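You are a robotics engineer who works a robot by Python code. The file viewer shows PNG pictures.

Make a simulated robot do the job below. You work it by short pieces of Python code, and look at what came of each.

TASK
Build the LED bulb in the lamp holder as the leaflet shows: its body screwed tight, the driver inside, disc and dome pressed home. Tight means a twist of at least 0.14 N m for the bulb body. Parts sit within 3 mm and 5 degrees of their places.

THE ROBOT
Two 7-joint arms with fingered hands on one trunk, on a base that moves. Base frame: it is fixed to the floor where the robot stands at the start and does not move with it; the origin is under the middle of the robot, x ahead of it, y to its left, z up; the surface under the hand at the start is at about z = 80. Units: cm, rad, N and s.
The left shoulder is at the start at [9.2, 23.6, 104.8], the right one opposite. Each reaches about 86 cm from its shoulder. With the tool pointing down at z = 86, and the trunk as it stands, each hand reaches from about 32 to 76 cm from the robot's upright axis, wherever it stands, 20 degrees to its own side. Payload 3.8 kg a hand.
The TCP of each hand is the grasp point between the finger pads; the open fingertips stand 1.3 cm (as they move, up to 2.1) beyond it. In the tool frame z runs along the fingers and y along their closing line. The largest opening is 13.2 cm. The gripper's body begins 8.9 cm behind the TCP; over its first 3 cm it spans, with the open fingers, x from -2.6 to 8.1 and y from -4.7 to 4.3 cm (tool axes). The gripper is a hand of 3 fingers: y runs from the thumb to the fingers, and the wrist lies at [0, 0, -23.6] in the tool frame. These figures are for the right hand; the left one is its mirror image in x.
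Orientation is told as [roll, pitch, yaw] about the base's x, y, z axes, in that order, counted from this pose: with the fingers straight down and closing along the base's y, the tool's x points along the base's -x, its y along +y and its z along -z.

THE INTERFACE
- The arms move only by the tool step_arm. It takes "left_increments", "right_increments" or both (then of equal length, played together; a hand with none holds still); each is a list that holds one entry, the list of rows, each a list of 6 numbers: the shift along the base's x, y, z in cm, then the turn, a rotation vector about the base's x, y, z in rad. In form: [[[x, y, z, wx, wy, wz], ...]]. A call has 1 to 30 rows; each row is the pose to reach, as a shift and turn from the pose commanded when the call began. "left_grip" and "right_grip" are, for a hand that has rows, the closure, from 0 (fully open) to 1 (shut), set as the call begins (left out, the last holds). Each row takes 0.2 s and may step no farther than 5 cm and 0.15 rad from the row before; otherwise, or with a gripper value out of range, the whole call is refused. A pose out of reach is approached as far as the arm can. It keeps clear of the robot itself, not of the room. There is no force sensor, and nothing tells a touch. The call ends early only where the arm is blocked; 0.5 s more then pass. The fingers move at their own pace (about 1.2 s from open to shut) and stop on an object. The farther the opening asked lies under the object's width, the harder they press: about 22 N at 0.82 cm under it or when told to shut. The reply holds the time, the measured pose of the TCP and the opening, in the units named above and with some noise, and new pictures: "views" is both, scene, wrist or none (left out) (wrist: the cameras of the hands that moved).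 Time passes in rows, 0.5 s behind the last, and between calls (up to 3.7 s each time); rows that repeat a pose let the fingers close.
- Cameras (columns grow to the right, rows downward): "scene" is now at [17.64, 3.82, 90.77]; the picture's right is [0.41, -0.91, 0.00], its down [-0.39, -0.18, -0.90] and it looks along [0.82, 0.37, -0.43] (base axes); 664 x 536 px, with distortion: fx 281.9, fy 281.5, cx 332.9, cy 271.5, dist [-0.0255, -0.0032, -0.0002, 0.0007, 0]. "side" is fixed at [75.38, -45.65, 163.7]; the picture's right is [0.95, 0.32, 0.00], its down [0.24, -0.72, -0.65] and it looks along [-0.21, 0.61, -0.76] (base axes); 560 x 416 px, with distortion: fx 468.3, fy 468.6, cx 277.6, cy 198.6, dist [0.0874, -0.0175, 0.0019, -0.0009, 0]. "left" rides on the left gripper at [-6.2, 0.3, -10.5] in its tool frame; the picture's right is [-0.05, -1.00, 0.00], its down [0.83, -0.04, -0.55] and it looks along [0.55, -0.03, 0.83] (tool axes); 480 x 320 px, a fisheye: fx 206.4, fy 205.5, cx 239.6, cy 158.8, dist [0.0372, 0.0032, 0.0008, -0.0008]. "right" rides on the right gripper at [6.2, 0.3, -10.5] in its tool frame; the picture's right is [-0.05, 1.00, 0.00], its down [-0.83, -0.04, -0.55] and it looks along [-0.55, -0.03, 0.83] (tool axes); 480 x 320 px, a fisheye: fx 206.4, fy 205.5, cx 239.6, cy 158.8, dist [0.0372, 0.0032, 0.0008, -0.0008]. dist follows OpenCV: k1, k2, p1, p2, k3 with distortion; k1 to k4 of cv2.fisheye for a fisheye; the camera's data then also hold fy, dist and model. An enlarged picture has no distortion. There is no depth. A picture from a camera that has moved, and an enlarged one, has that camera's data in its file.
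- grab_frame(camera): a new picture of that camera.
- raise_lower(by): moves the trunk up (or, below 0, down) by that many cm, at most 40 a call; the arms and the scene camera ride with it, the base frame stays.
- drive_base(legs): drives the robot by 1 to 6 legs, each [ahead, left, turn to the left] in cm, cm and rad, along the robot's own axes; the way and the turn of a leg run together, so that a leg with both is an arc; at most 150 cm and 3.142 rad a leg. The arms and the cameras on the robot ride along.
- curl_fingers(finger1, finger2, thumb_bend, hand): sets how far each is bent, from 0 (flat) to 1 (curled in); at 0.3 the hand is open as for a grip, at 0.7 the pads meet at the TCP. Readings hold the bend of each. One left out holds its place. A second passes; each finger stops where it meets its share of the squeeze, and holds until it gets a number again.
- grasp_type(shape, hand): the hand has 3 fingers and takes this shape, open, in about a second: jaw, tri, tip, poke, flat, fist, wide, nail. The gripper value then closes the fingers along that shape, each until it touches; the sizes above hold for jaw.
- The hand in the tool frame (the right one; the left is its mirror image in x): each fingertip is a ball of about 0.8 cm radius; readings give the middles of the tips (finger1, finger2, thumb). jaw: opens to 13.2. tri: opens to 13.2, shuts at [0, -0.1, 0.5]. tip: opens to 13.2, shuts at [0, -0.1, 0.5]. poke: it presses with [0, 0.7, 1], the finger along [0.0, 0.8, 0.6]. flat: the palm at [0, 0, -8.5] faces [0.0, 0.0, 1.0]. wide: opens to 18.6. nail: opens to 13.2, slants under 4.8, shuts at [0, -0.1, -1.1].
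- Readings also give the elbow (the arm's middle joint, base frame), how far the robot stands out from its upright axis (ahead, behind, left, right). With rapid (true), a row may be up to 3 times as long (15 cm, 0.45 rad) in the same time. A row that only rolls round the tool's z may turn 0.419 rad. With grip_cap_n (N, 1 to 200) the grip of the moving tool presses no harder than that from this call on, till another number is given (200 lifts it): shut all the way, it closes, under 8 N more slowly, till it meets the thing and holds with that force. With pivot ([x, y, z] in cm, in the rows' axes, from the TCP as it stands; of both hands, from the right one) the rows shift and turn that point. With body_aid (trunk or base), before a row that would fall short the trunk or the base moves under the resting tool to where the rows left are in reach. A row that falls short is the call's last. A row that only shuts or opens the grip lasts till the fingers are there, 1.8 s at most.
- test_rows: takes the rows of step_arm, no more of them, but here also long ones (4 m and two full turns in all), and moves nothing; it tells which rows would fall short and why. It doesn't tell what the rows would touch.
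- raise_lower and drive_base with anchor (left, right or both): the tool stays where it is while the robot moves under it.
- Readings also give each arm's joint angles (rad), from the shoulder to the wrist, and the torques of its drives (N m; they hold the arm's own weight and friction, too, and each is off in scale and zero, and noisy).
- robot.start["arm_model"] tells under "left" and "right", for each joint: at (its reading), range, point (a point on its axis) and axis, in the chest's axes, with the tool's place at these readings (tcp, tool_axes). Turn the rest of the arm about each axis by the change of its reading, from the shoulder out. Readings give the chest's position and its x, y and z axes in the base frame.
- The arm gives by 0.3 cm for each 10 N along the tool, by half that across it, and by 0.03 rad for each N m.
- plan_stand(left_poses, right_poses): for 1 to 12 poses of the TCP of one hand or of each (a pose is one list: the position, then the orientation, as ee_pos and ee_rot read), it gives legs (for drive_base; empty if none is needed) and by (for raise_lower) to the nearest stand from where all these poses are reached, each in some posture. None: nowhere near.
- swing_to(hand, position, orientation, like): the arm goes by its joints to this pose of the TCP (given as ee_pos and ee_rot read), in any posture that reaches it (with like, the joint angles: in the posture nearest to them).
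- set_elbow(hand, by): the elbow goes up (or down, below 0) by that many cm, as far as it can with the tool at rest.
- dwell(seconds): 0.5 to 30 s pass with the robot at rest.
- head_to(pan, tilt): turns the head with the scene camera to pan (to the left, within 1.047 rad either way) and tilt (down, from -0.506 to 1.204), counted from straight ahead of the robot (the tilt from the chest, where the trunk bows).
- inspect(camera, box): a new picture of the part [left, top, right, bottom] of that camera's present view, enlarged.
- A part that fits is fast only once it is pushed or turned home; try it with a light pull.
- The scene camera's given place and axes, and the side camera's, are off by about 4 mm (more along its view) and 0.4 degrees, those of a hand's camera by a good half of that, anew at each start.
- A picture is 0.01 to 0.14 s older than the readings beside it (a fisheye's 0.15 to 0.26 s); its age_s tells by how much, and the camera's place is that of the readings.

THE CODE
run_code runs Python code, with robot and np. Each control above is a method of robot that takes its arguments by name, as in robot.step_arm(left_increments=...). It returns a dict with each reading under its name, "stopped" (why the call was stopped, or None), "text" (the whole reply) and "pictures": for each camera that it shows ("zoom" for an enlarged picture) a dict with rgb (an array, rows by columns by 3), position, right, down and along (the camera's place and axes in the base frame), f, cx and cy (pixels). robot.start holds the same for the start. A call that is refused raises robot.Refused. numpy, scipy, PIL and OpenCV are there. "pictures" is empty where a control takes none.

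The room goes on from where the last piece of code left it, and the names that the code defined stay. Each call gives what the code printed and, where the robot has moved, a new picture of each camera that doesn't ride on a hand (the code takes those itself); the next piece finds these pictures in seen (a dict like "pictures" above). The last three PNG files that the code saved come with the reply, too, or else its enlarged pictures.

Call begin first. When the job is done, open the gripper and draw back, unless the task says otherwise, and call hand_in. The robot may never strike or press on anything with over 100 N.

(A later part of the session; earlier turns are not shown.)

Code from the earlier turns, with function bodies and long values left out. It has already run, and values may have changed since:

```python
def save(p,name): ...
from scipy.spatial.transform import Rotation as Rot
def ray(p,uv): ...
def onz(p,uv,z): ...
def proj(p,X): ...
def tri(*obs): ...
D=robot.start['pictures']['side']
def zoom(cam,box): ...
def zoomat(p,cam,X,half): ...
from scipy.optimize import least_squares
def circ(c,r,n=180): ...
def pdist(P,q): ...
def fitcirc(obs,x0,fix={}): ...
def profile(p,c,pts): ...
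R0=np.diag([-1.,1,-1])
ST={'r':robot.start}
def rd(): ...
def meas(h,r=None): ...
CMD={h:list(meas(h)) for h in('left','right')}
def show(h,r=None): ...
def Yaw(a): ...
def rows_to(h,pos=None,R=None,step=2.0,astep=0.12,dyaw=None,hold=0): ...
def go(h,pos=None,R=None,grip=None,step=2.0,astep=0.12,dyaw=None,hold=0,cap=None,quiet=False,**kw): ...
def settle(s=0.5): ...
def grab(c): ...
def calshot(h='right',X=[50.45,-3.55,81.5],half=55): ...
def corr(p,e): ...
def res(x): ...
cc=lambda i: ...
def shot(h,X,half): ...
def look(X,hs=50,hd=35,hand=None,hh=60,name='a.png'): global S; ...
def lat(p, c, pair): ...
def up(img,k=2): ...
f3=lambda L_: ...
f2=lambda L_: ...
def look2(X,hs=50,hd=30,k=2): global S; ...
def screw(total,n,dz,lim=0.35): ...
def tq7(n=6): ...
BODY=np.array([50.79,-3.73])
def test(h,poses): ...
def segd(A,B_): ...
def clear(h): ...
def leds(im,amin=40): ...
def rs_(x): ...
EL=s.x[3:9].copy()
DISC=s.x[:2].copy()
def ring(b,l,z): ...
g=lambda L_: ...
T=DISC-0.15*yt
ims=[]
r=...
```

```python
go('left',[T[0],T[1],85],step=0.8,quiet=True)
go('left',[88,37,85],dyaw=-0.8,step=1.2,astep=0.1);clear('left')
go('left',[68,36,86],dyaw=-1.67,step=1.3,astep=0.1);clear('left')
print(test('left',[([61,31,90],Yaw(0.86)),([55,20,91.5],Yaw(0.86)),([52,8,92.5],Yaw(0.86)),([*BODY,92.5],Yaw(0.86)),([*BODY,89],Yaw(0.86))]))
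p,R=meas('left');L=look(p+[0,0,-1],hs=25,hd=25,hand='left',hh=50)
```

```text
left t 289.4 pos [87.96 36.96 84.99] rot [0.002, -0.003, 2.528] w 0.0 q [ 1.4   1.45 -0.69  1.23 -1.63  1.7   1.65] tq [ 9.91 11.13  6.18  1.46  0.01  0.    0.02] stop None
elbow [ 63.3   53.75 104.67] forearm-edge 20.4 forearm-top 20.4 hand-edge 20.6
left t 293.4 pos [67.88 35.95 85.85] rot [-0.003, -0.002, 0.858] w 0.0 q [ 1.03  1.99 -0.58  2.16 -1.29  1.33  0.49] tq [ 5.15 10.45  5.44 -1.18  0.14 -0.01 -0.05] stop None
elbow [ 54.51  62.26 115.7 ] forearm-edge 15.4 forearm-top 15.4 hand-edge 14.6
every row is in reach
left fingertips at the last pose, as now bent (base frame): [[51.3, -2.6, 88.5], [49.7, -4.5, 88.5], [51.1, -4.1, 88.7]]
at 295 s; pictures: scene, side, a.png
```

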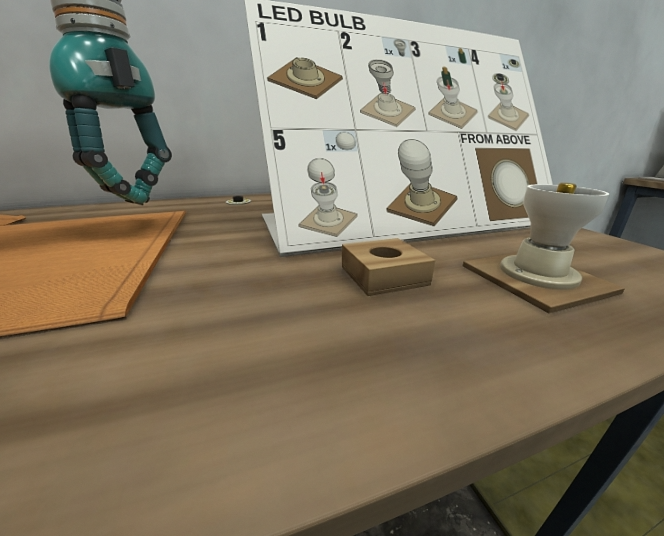

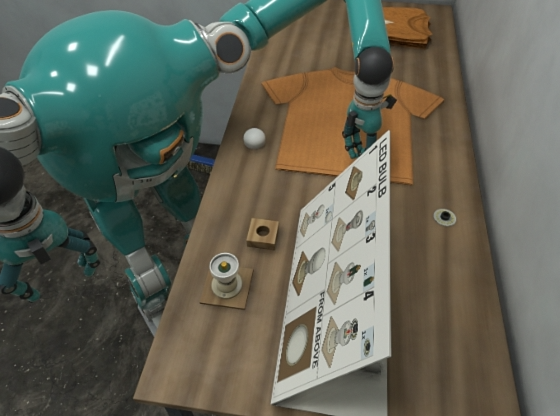

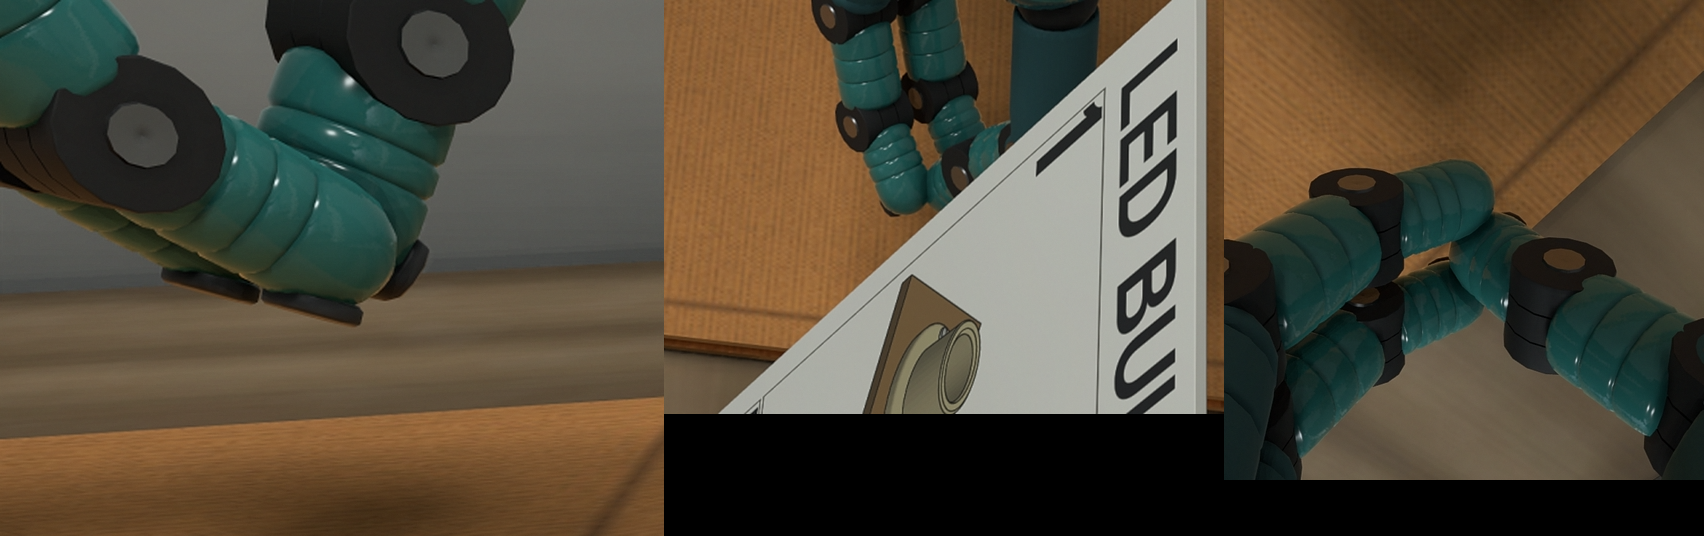

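```python
X=onz(D,(445.5,217),80.2)+(np.r_[DISC,80.2]-onz(D,(452.3,221.3),80.2));print(X)
go('left',[86,38,87],dyaw=1.5,grip=0.7,step=2,quiet=True)
ST['r']=robot.grasp_type(shape='nail',hand='left')
go('left',[X[0],X[1],86],dyaw=0.2,grip=0.72,hold=2);clear('left')
B=[shot('left',[X[0],X[1],80.5],45)]
go('left',dyaw=3.33-2.56,astep=0.3,quiet=True);B.append(shot('left',[X[0],X[1],80.5],45));show('left')
for b in B: l=leds(b['rgb']);print(len(l),ring(b,l,80.22))
save(np.hstack([b['rgb'] for b in B]),'a.png')
```

```text
[90.17 28.11 80.2 ]
left t 302.9 pos [90.07 28.12 85.95] rot [0.002, 0.0, 2.561] w 4.33 q [ 1.61  1.2  -0.72  1.01 -1.8   1.79  1.7 ] tq [13.14  8.84  5.44  2.38  0.06  0.07 -0.02] stop None
elbow [ 66.13  44.94 103.91] forearm-edge 14.4 forearm-top 14.4 hand-edge 17.5
left t 304.9 pos [90.07 28.1  85.95] rot [-0.001, 0.001, -2.951] w 3.78 q [ 1.6   1.19 -0.69  1.01 -1.83  1.81  2.47] tq [13.94  8.71  5.44  2.24  0.09  0.06 -0.08] stop None
18 [90.26 28.11  1.74]
18 [90.07 28.15  1.72]
at 305 s; pictures: scene, side, a.png
```

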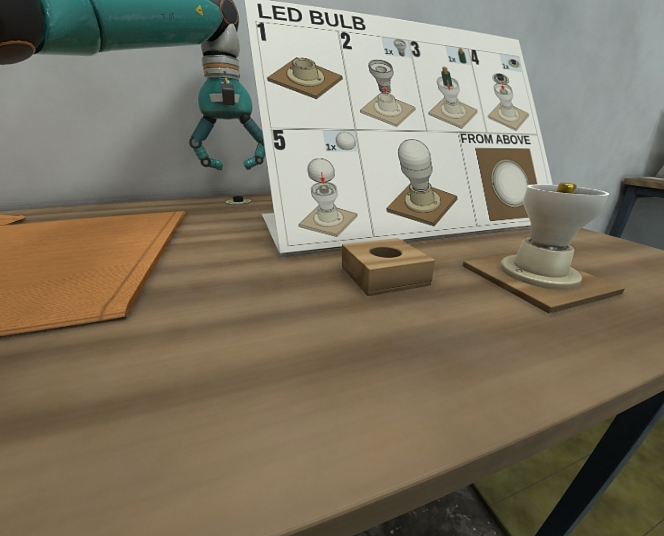

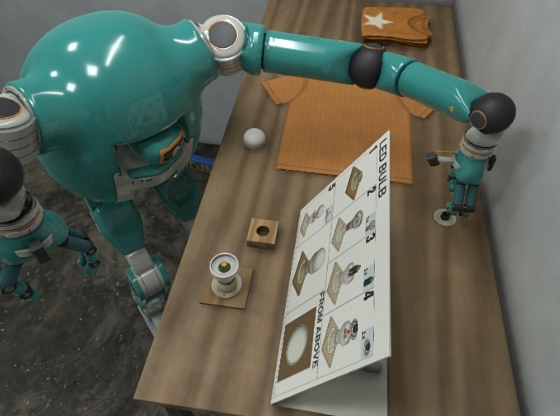

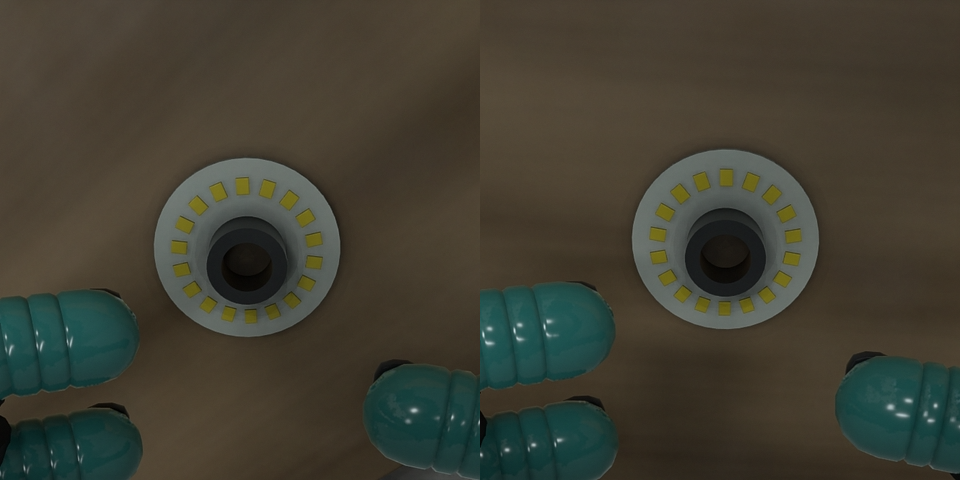

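```python
DISC=np.array([90.16,28.13])
yt=CMD['left'][1].apply([0,1,0])[:2];T=DISC-0.2*yt;print(T)
go('left',[*T,82.5],grip=0.82,step=1,hold=2,quiet=True)
r=go('left',[*T,80.3],step=0.5,hold=1);clear('left');print(r['left_fingertips'])
L=look([*DISC,81],hs=18,hd=25,hand='left',hh=50)
```

```text
[90.12 28.33]
left t 307.6 pos [90.08 28.29 80.28] rot [0.0, -0.001, -2.951] w 2.44 q [ 1.5   1.16 -0.7   1.02 -1.83  1.7   2.47] tq [12.95  8.95  5.23  1.87  0.05 -0.03 -0.07] stop None
elbow [ 66.13  45.59 100.76] forearm-edge 15.1 forearm-top 15.1 hand-edge 17.7
[[-1.17, 2.04, -1.11], [1.25, 1.92, -1.2], [0.07, -2.13, -1.17]]
at 308 s; pictures: scene, side, a.png
```

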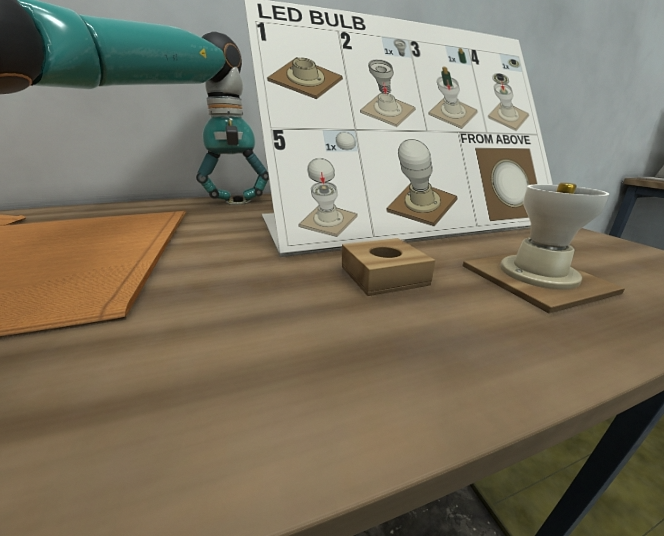

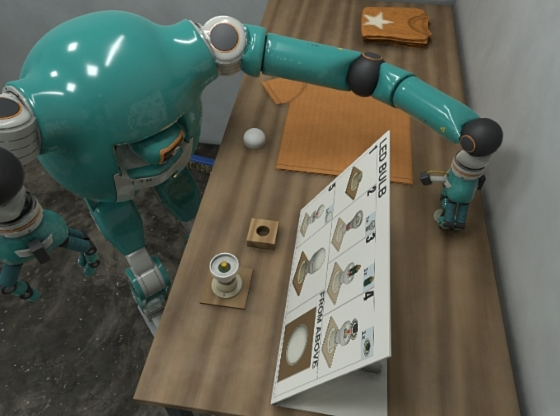

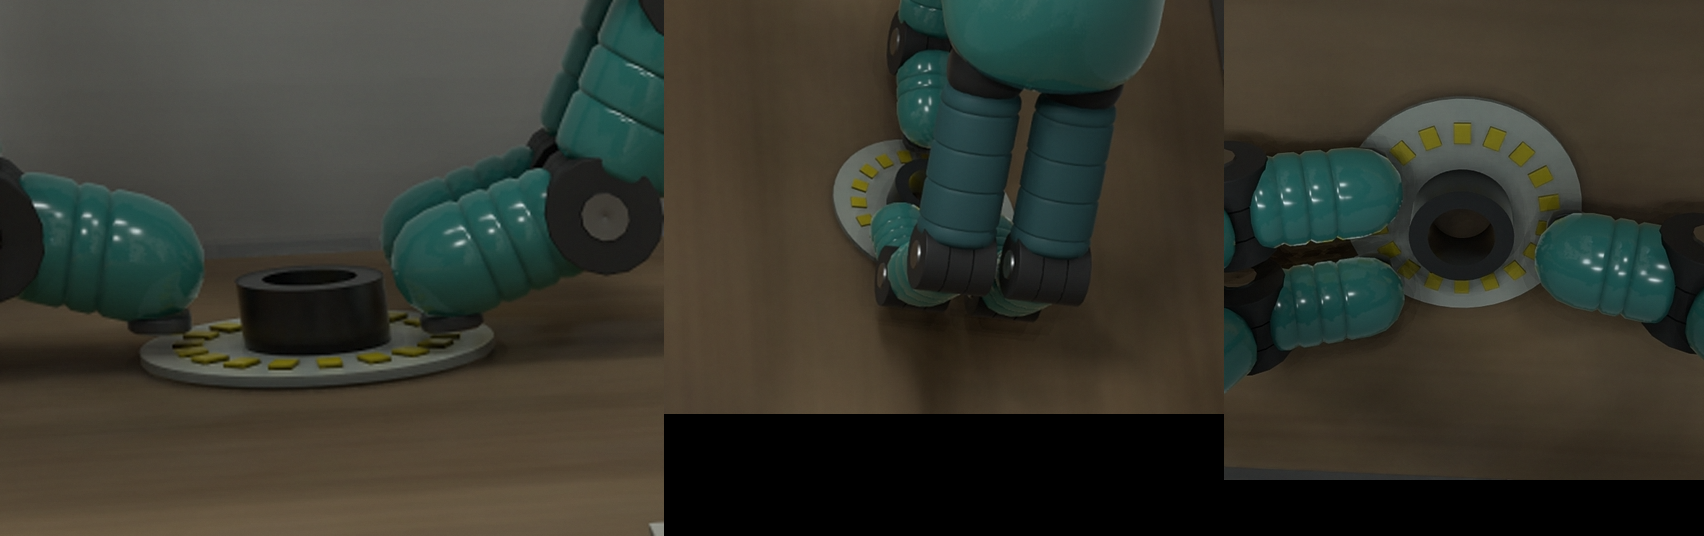

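```python
go('left',[*T,79.98],step=0.2,hold=1)
r=go('left',grip=1.0,cap=8,hold=8);print(r['left_fingertips'])
L=look([*DISC,81],hs=18,hd=25,hand='left',hh=50,name='b.png')
r=go('left',[*T,80.7],step=0.3,hold=1);print(r['left_fingertips'])
settle(3);print(rd()['left_fingertips'],rd()['left_gripper_width'])
L=look([*DISC,81],hs=18,hd=25,hand='left',hh=50)
```

```text
left t 308.4 pos [90.09 28.25 79.95] rot [-0.001, -0.001, -2.953] w 2.44 q [ 1.5   1.16 -0.7   1.02 -1.83  1.69  2.47] tq [13.24  9.51  5.64  2.33  0.16  0.01  0.04] stop None
left t 310.7 pos [90.09 28.27 79.98] rot [0.0, -0.001, -2.951] w 1.1 q [ 1.49  1.16 -0.7   1.02 -1.83  1.69  2.47] tq [13.54  8.92  5.29  2.03  0.1   0.14 -0.02] stop None
[[-1.25, 1.41, -1.14], [1.18, 1.04, -1.18], [0.03, -1.62, -1.25]]
left t 311.8 pos [90.09 28.31 80.73] rot [0.0, -0.001, -2.953] w 0.92 q [ 1.51  1.17 -0.69  1.02 -1.83  1.71  2.47] tq [14.12  9.46  5.6   2.39  0.08  0.12 -0.01] stop None
[[-1.27, 1.35, -1.0], [1.22, 1.03, -1.07], [0.07, -1.53, -1.17]]
[[-1.27, 1.35, -1.0], [1.22, 1.03, -1.07], [0.07, -1.53, -1.17]] 0.92
at 315 s; pictures: scene, side, b.png, a.png
```

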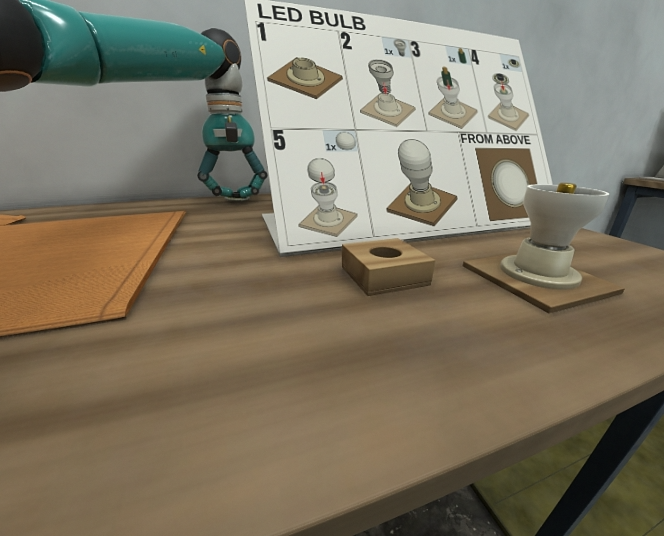

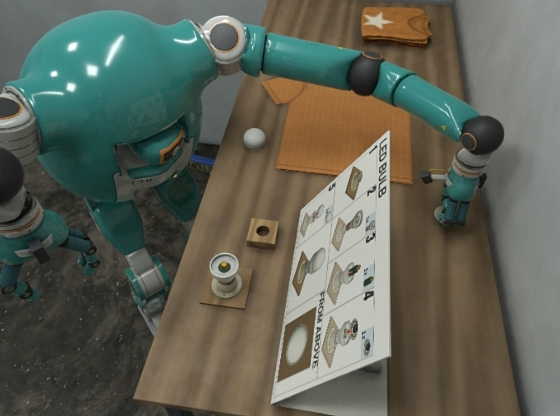

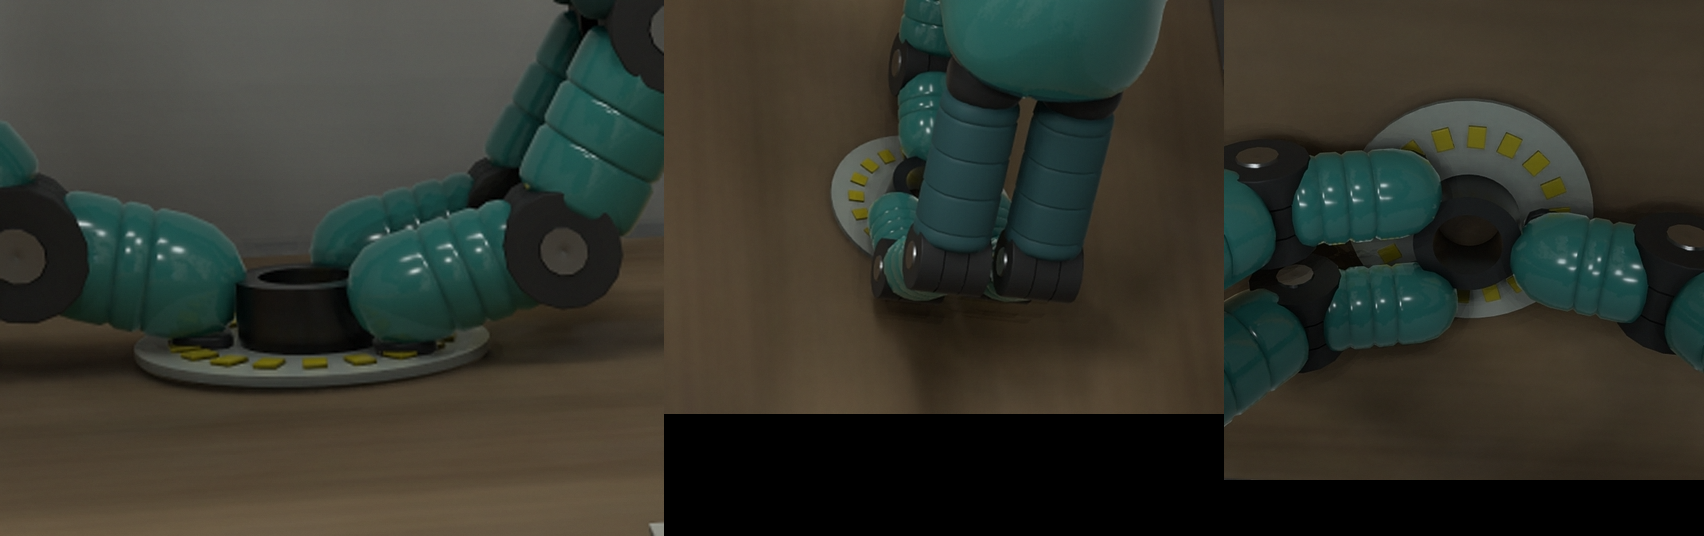

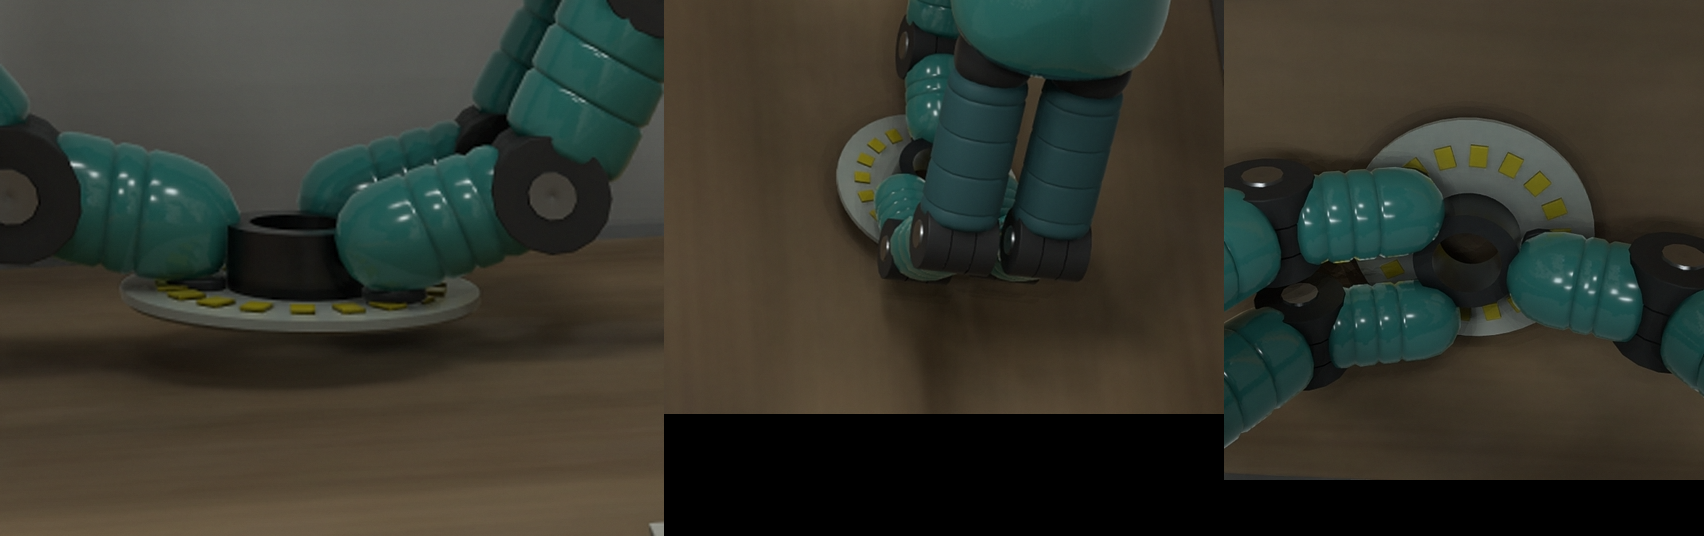

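```python
def st(): r=rd();print(r['left_gripper_width'],r['left_fingertips'])
go('left',[T[0],T[1],81.2],step=0.5,quiet=True);st()
go('left',[T[0]-1,T[1]+3,81.2],step=1.2,quiet=True);st()
go('left',dyaw=-0.5,astep=0.1,quiet=True);st()
go('left',dyaw=0.5,astep=0.1,quiet=True);st()
go('left',[T[0]-2,T[1]+3.5,82],step=0.8,quiet=True);st()
go('left',[T[0]-2,T[1]+3.5,81.2],step=0.8,quiet=True);st()
settle(5);st()
p,R=meas('left');L=look(p+[0,0,0.5],hs=18,hd=25,hand='left',hh=50)
```

```text
0.91 [[-1.27, 1.35, -1.0], [1.22, 1.03, -1.07], [0.07, -1.53, -1.17]]
0.91 [[-1.27, 1.35, -1.0], [1.22, 1.03, -1.07], [0.07, -1.53, -1.17]]
0.91 [[-1.27, 1.35, -1.0], [1.22, 1.03, -1.07], [0.07, -1.53, -1.17]]
0.91 [[-1.27, 1.35, -1.0], [1.22, 1.03, -1.07], [0.07, -1.53, -1.17]]
0.91 [[-1.27, 1.35, -1.0], [1.22, 1.03, -1.07], [0.07, -1.53, -1.17]]
0.91 [[-1.27, 1.35, -1.0], [1.22, 1.03, -1.07], [0.07, -1.53, -1.17]]
0.96 [[-1.25, 1.41, -1.06], [1.22, 1.03, -1.07], [0.07, -1.53, -1.17]]
at 326 s; pictures: scene, side, a.png
```

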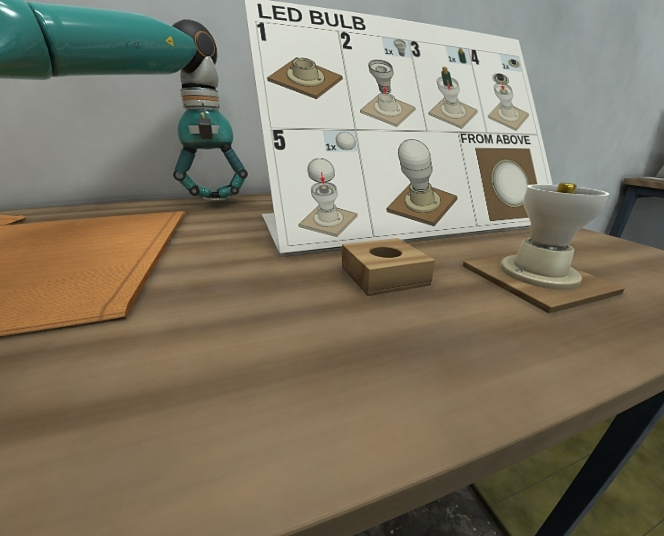

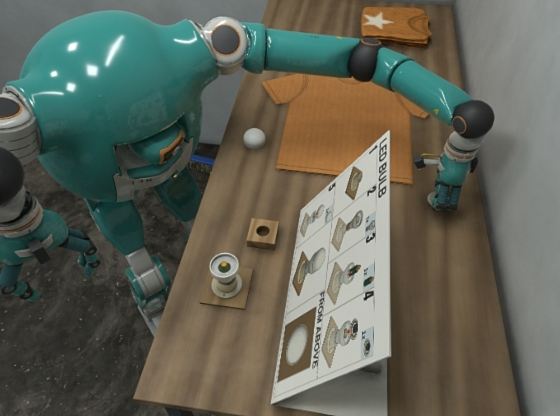

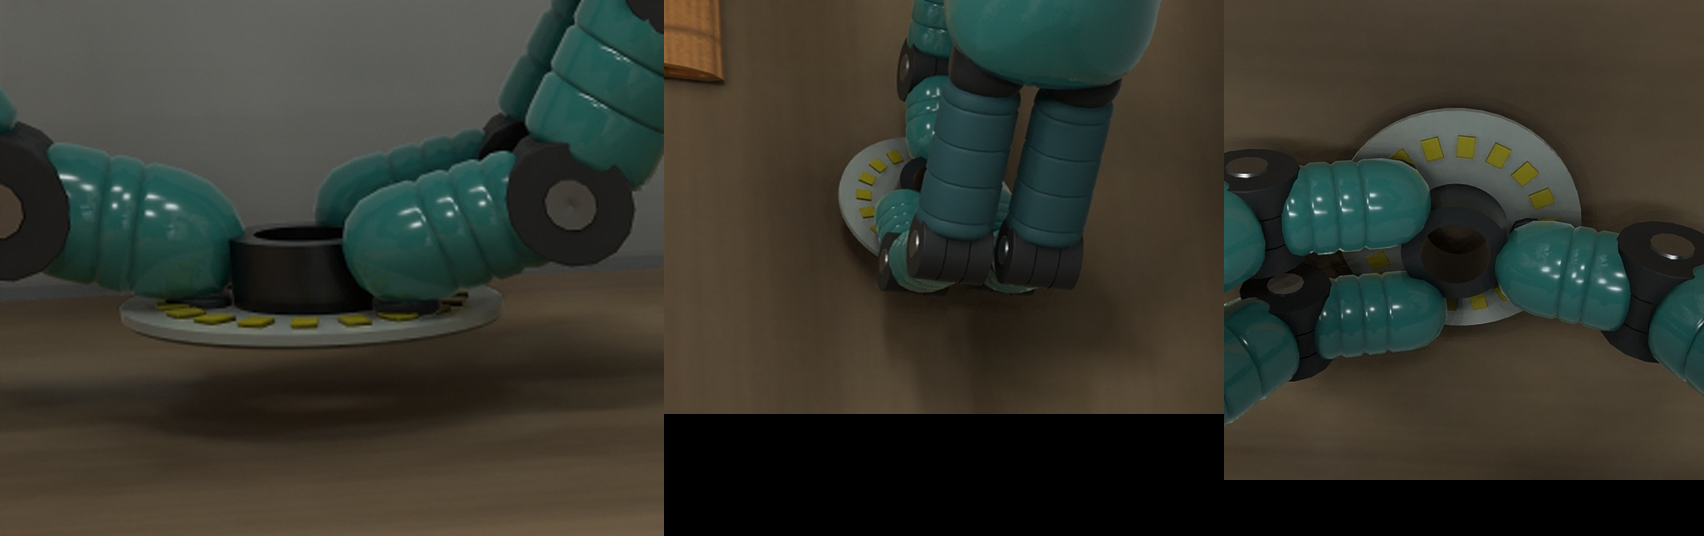

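```python
def held():
    st();assert rd()['left_gripper_width']>0.5,'lost'
go('left',[86,36,82.3],dyaw=-0.4,step=1.0,astep=0.1,quiet=True);held()
go('left',[77,36,82.3],dyaw=-1.0,step=1.0,astep=0.1,quiet=True);held()
go('left',[66,35,82.3],dyaw=-1.07,step=1.0,astep=0.1);held();clear('left')
go('left',[59,30,83],step=1.0);held();clear('left')
p,R=meas('left');L=look(p+[0,0,0.5],hs=30,hd=25,hand='left',hh=50)
```

```text
0.96 [[-1.25, 1.41, -1.06], [1.22, 1.03, -1.07], [0.07, -1.53, -1.17]]
0.96 [[-1.25, 1.41, -1.06], [1.22, 1.03, -1.07], [0.07, -1.53, -1.17]]
left t 332.2 pos [65.83 35.07 82.29] rot [0.003, 0.001, 0.857] w 0.99 q [ 0.85  1.92 -0.46  2.22 -1.39  1.29  0.6 ] tq [ 4.78 10.81  5.66 -0.83  0.14  0.02 -0.06] stop None
0.99 [[-1.25, 1.41, -1.06], [1.22, 1.03, -1.07], [-0.02, -1.65, -1.2]]
elbow [ 55.81  61.94 113.81] forearm-edge 14.7 forearm-top 15.1 hand-edge 14.0
left t 334.4 pos [59.03 30.   83.21] rot [0.001, -0.001, 0.86] w 0.89 q [ 1.07  1.68 -0.48  2.44 -1.47  1.53  0.97] tq [ 6.1   8.82  5.24 -0.22  0.08  0.12  0.  ] stop None
0.89 [[-1.19, 1.37, -1.02], [1.22, 1.03, -1.07], [-0.02, -1.52, -1.13]]
elbow [ 59.58  59.86 107.49] forearm-edge 15.4 forearm-top 16.6 hand-edge 10.0
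at 334 s; pictures: scene, side, a.png
```

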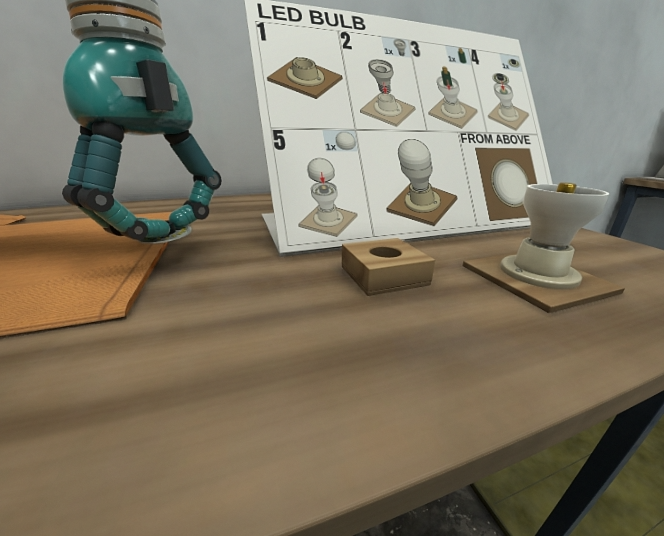

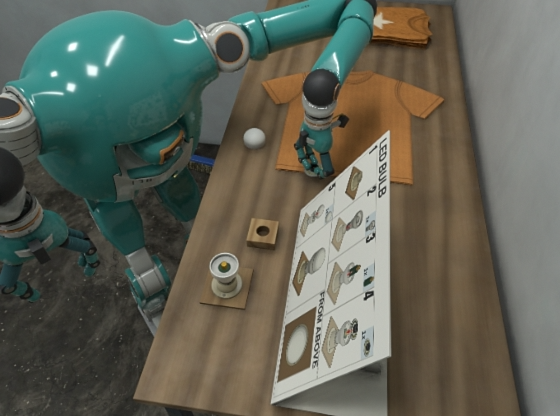

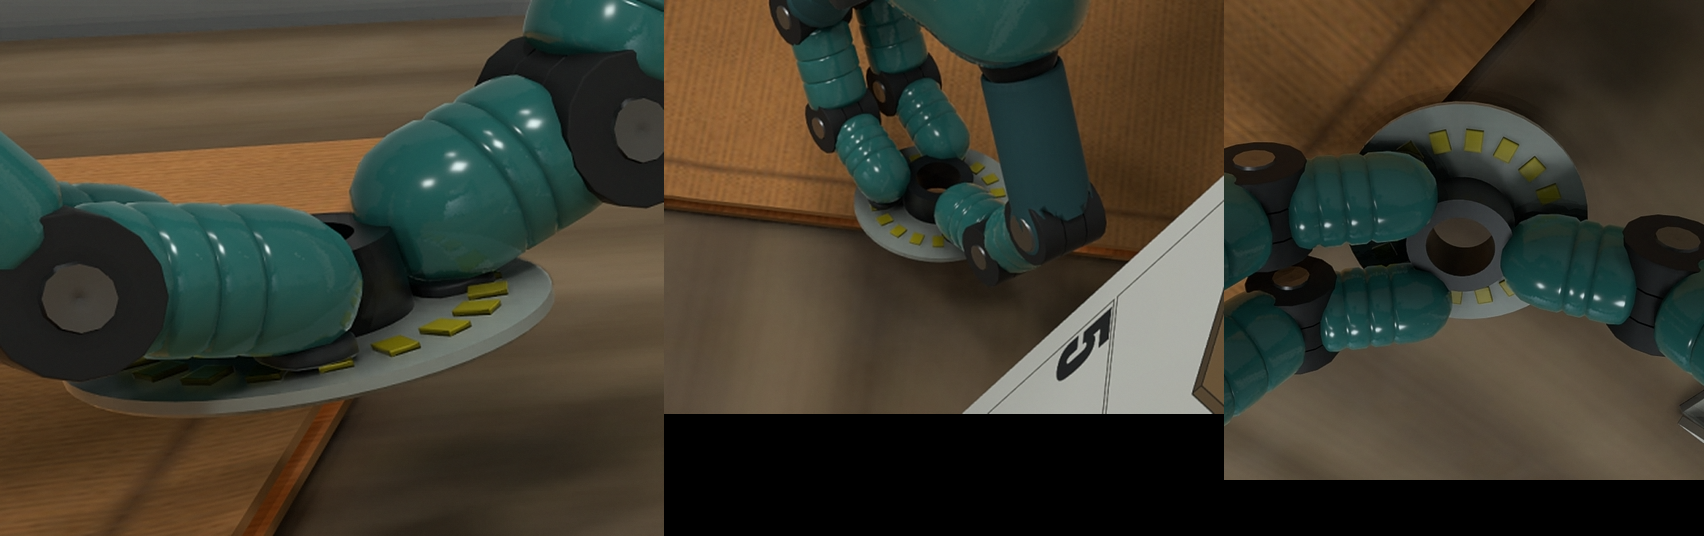

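```python
go('left',[59,30,90],step=1.0,quiet=True);held()
go('left',[53,18,90],step=1.0);held();clear('left')
go('left',[50,8,91],step=1.0,quiet=True);held();clear('left')
xt=CMD['left'][1].apply([1,0,0])[:2]
go('left',[*(BODY+3.2*xt),91.5],step=1.0,hold=1);held();clear('left')
L=look([*BODY,89],hs=60,hd=30,hand='left',hh=60)
save(up(L[2]['rgb']),'b.png')
```

```text
0.89 [[-1.19, 1.37, -1.02], [1.22, 1.03, -1.07], [-0.02, -1.52, -1.13]]
left t 339.4 pos [53.06 18.01 89.98] rot [0.002, -0.001, 0.86] w 0.89 q [ 1.74  1.19 -0.81  2.35 -1.35  1.8   1.44] tq [10.28  3.97  5.54 -0.55  0.04  0.01 -0.02] stop None
0.89 [[-1.19, 1.37, -1.02], [1.22, 1.03, -1.07], [-0.02, -1.52, -1.13]]
elbow [ 66.29  43.55 106.21] forearm-edge 16.5 forearm-top 16.8 hand-edge 10.1
0.9 [[-1.19, 1.37, -1.02], [1.22, 1.03, -1.07], [-0.02, -1.52, -1.13]]
elbow [ 66.01  32.67 108.96] forearm-edge 12.6 forearm-top 12.6 hand-edge 17.8
left t 344.7 pos [52.82 -1.36 91.55] rot [0.002, -0.001, 0.86] w 0.9 q [ 2.07  0.69 -1.11  1.7  -1.46  1.76  1.34] tq [14.61  4.16  6.87  0.42 -0.01 -0.02  0.05] stop None
0.9 [[-1.19, 1.37, -1.02], [1.22, 1.03, -1.07], [-0.02, -1.52, -1.13]]
elbow [ 63.58  25.69 109.1 ] forearm-edge 10.8 forearm-top 11.0 hand-edge 24.2
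at 345 s; pictures: scene, side, a.png, b.png
```

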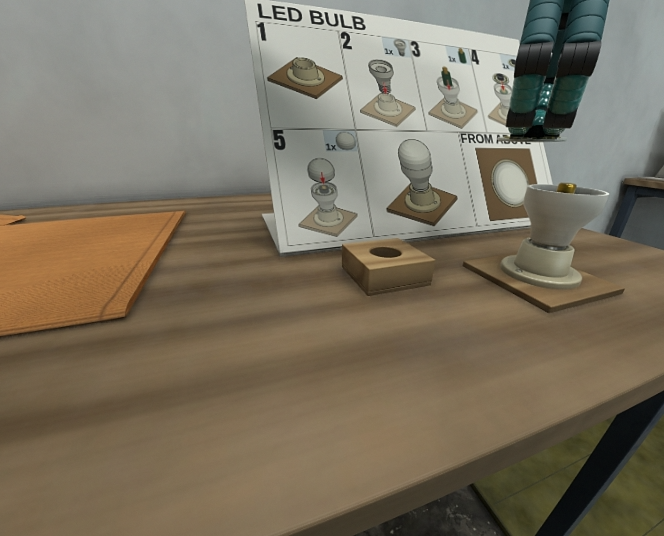

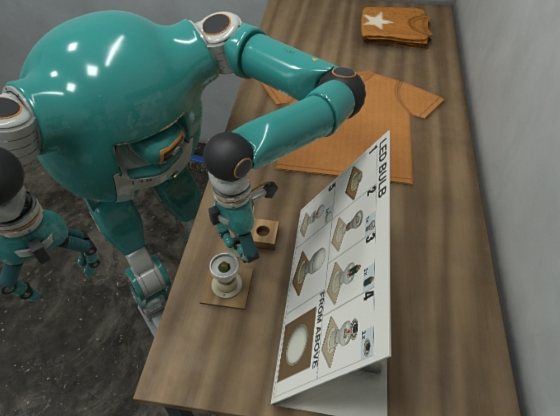

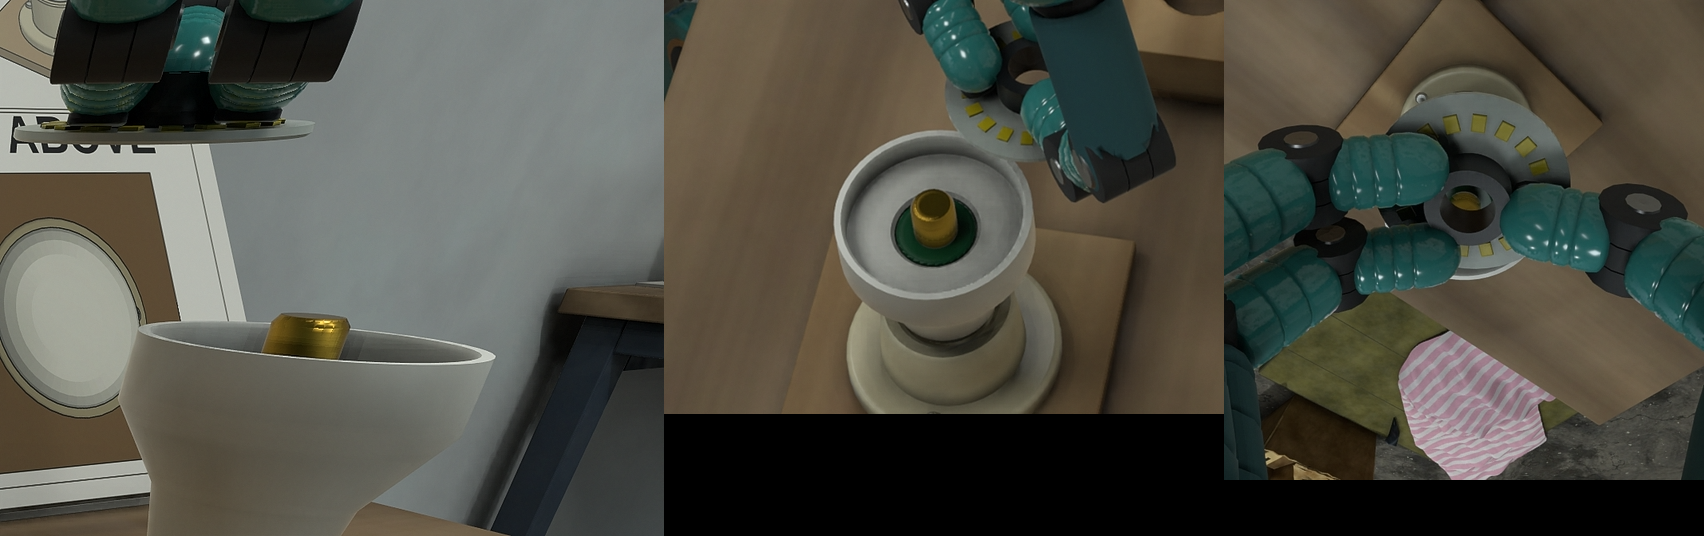

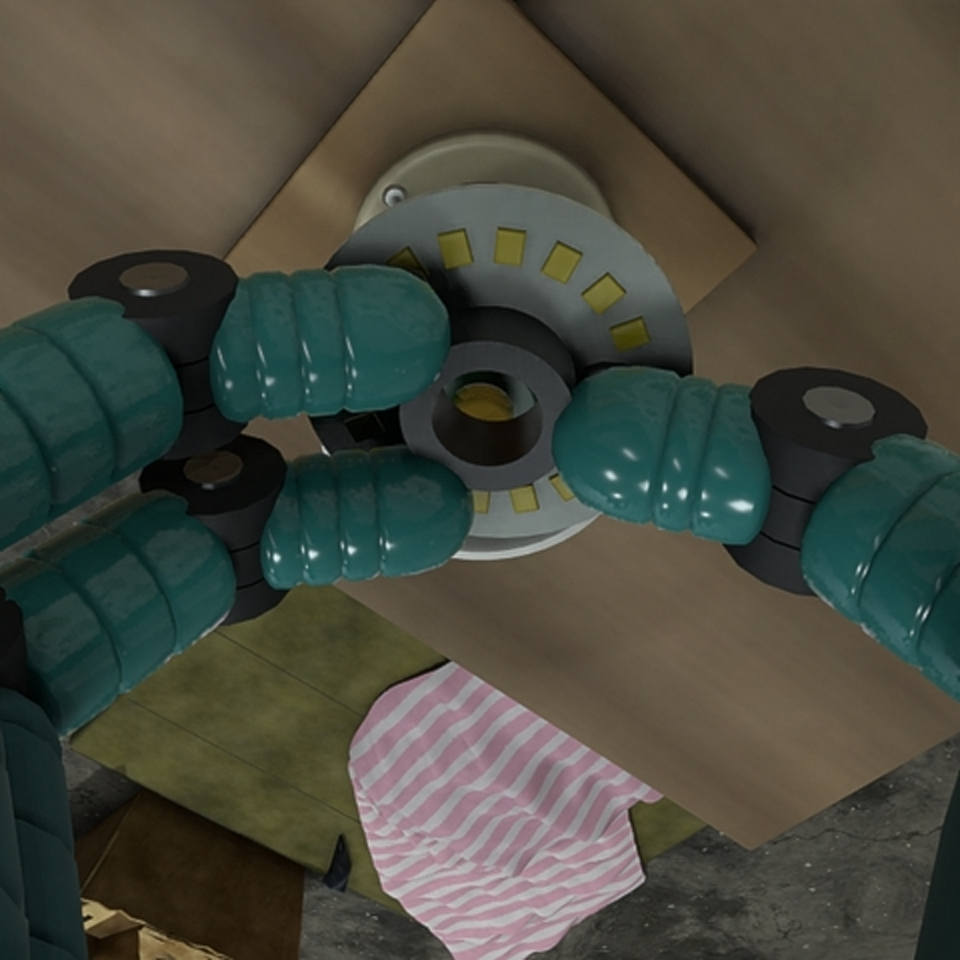

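```python
go('left',[*(BODY-3.0*xt),91.0],step=1.0,hold=2);held();clear('left')
settle()
L=look([*BODY,89],hs=60,hd=30,hand='left',hh=70)
P=grab('left');Zc=corr(zoom('left',[165,60,315,210]),EL);save(up(Zc['rgb']),'b.png')
```

```text
left t 346.6 pos [48.74 -5.87 90.88] rot [0.002, -0.001, 0.86] w 0.9 q [ 2.11  0.52 -1.15  1.57 -1.49  1.75  1.39] tq [15.04  3.21  6.62  0.08  0.03 -0.02  0.02] stop None
0.9 [[-1.19, 1.37, -1.02], [1.22, 1.03, -1.07], [-0.02, -1.52, -1.13]]
elbow [ 60.97  20.97 108.87] forearm-edge 12.3 forearm-top 13.0 hand-edge 29.5
at 347 s; pictures: scene, side, a.png, b.png
```

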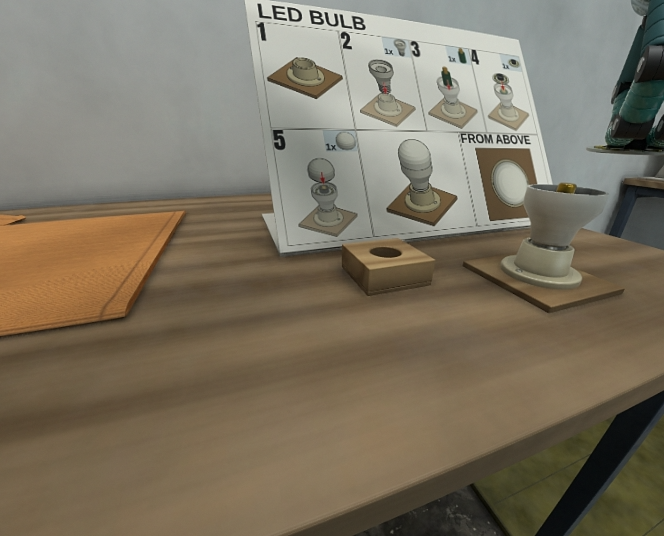

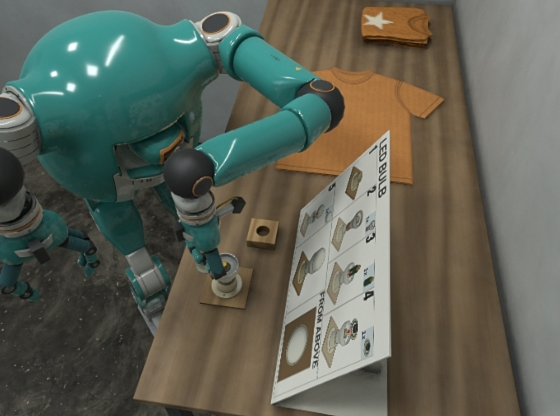

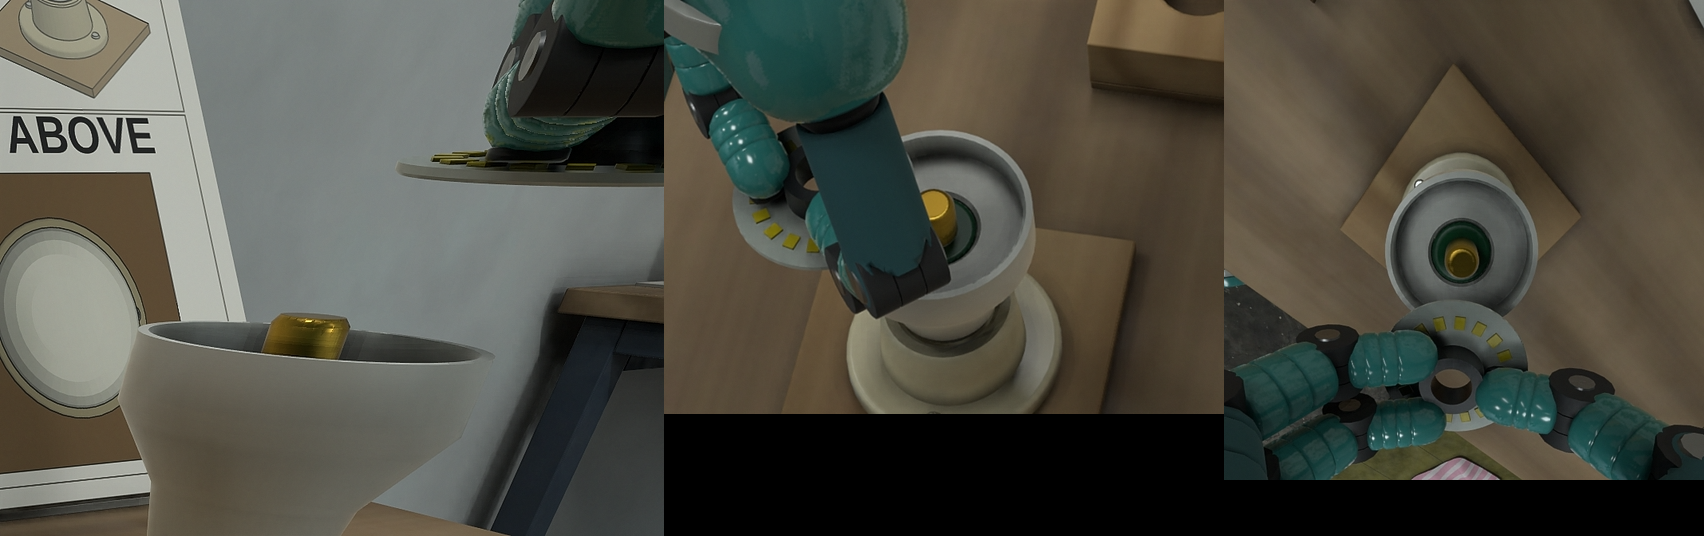

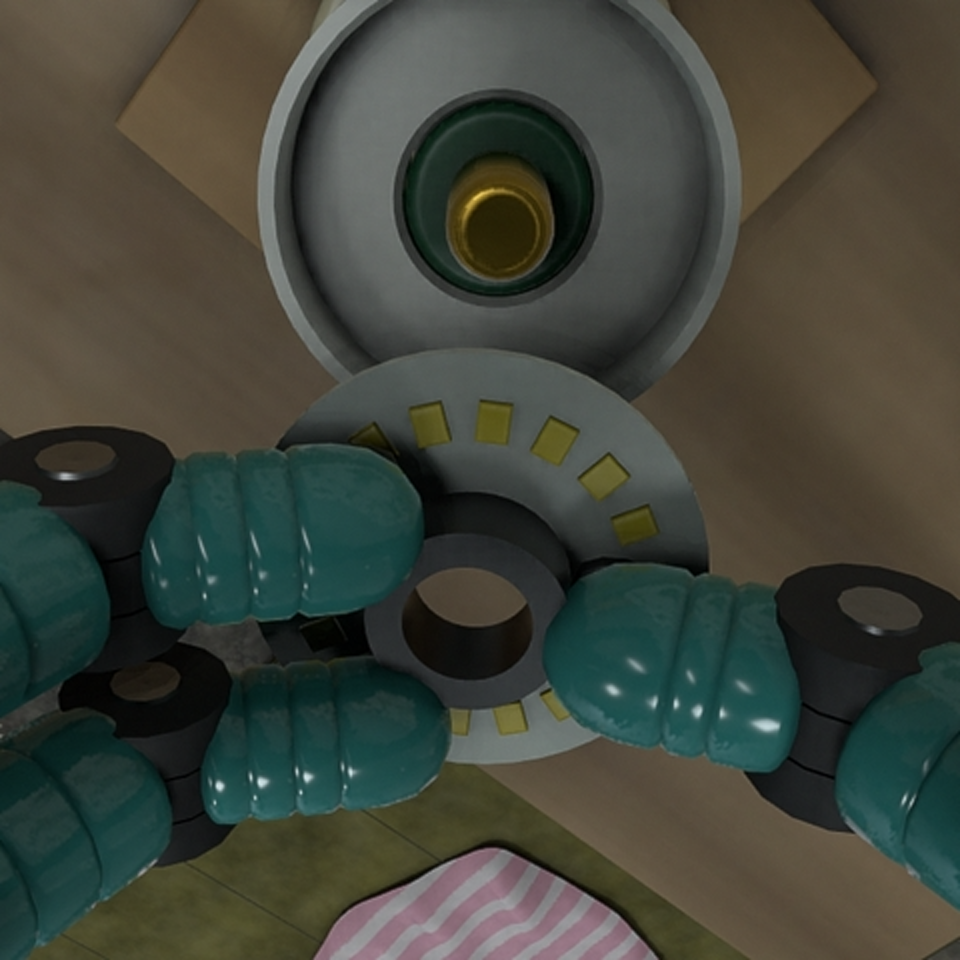

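```python
def circ3(c,n,r,k=180):
    n=n/np.linalg.norm(n);a=np.cross(n,[1,0,0]);a/=np.linalg.norm(a);b=np.cross(n,a);t=np.linspace(0,2*np.pi,k)[:,None]
    return c+r*(np.cos(t)*a+np.sin(t)*b)
def fitdisc(Z,plate,hub,hole,c0,zfix=None):
    def rs(x):
        n=np.array([x[3],x[4],1.]);n/=np.linalg.norm(n);o=[]
        for pts,r,h in ((plate,2.38,0),(hub,x[5],0.9),(hole,x[6],0.9)):
            P=proj(Z,circ3(x[:3]+h*n,n,r));o+=[pdist(P,np.array(q)) for q in pts]
        if zfix: o.append((x[2]-zfix)*20)
        return o
    s=least_squares(rs,[*c0,0,0,0.99,0.62],diff_step=None);return s.x,np.array(s.fun)
p,R=meas('left')
x,f=fitdisc(Zc,f2([(478,348),(708,560),(480,764),(340,382),(640,413),(258,625),(590,742)]),f2([(366,620),(467,533),(467,709)]),f2([(402,624),(533,624),(467,567),(467,681)]),p+[0,0,0.2])
print(x,f,'tilt deg',np.degrees(x[3:5]))
pin=onz(Zc,(250,115.5),88.7);print('pin',pin)
print('rim',fitcirc([(Zc,f2([(258,195),(741,190),(300,333),(700,328),(290,60),(700,52)]))],[*BODY,88.2,2.68],fix={3:2.68}))
print('hole',fitcirc([(Zc,f2([(393,198),(603,198),(498,90),(498,305)]))],[*BODY,87.4,1.21],fix={3:1.21}))
print('TCP',p,CMD['left'][0],'cam-derived',P['position']-R.apply(R0@np.array([-6.25,0.3,-10.5])))
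```

```text
[48.94 -5.62 91.1  -0.03  0.06  0.97  0.63] [ 0.75 -1.3  -0.15  0.5   0.25 -0.73  0.21 -0.33 -0.04  0.47 -0.35 -0.01 -0.33  0.81] tilt deg [-1.89  3.34]
pin [50.89 -3.56 88.7 ]
rim (array([50.84, -3.61, 87.86,  2.68]), array([-0.01,  0.01, -0.01,  0.01,  0.03, -0.02]))
hole (array([50.85, -3.61, 87.19,  1.21]), array([ 0.01,  0.01, -0.01, -0.01]))
TCP [48.71 -5.89 90.87] [48.83 -6.   91.  ] cam-derived [48.84 -5.84 90.93]
at 347 s; pictures: none, as the robot has not moved
```

```python
PD=CMD['left'][0][:2]+np.array([1.93,2.04])
go('left',[*PD,90.5],Rot.from_rotvec([0.05,0.029,0])*CMD['left'][1],step=0.8,quiet=True);held()
go('left',[*PD,89.0],step=0.5,hold=2);held();clear('left')
settle()
Zb,Za=look2([*BODY,88.8],42,26)
P=grab('left');Zc=corr(zoom('left',[175,85,305,215]),EL);save(up(Zc['rgb']),'c.png')
```

```text
0.9 [[-1.19, 1.37, -1.02], [1.22, 1.03, -1.07], [-0.02, -1.52, -1.13]]
left t 349.4 pos [50.72 -3.88 89.09] rot [0.056, -0.019, 0.858] w 0.9 q [ 2.11  0.59 -1.21  1.58 -1.43  1.71  1.33] tq [15.86  4.28  6.83  0.34  0.14  0.09 -0.01] stop None
0.9 [[-1.19, 1.37, -1.02], [1.22, 1.03, -1.07], [-0.02, -1.52, -1.13]]
elbow [ 62.33  22.52 109.28] forearm-edge 11.3 forearm-top 11.7 hand-edge 26.5
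at 350 s; pictures: scene, side, a.png, b.png, c.png
```

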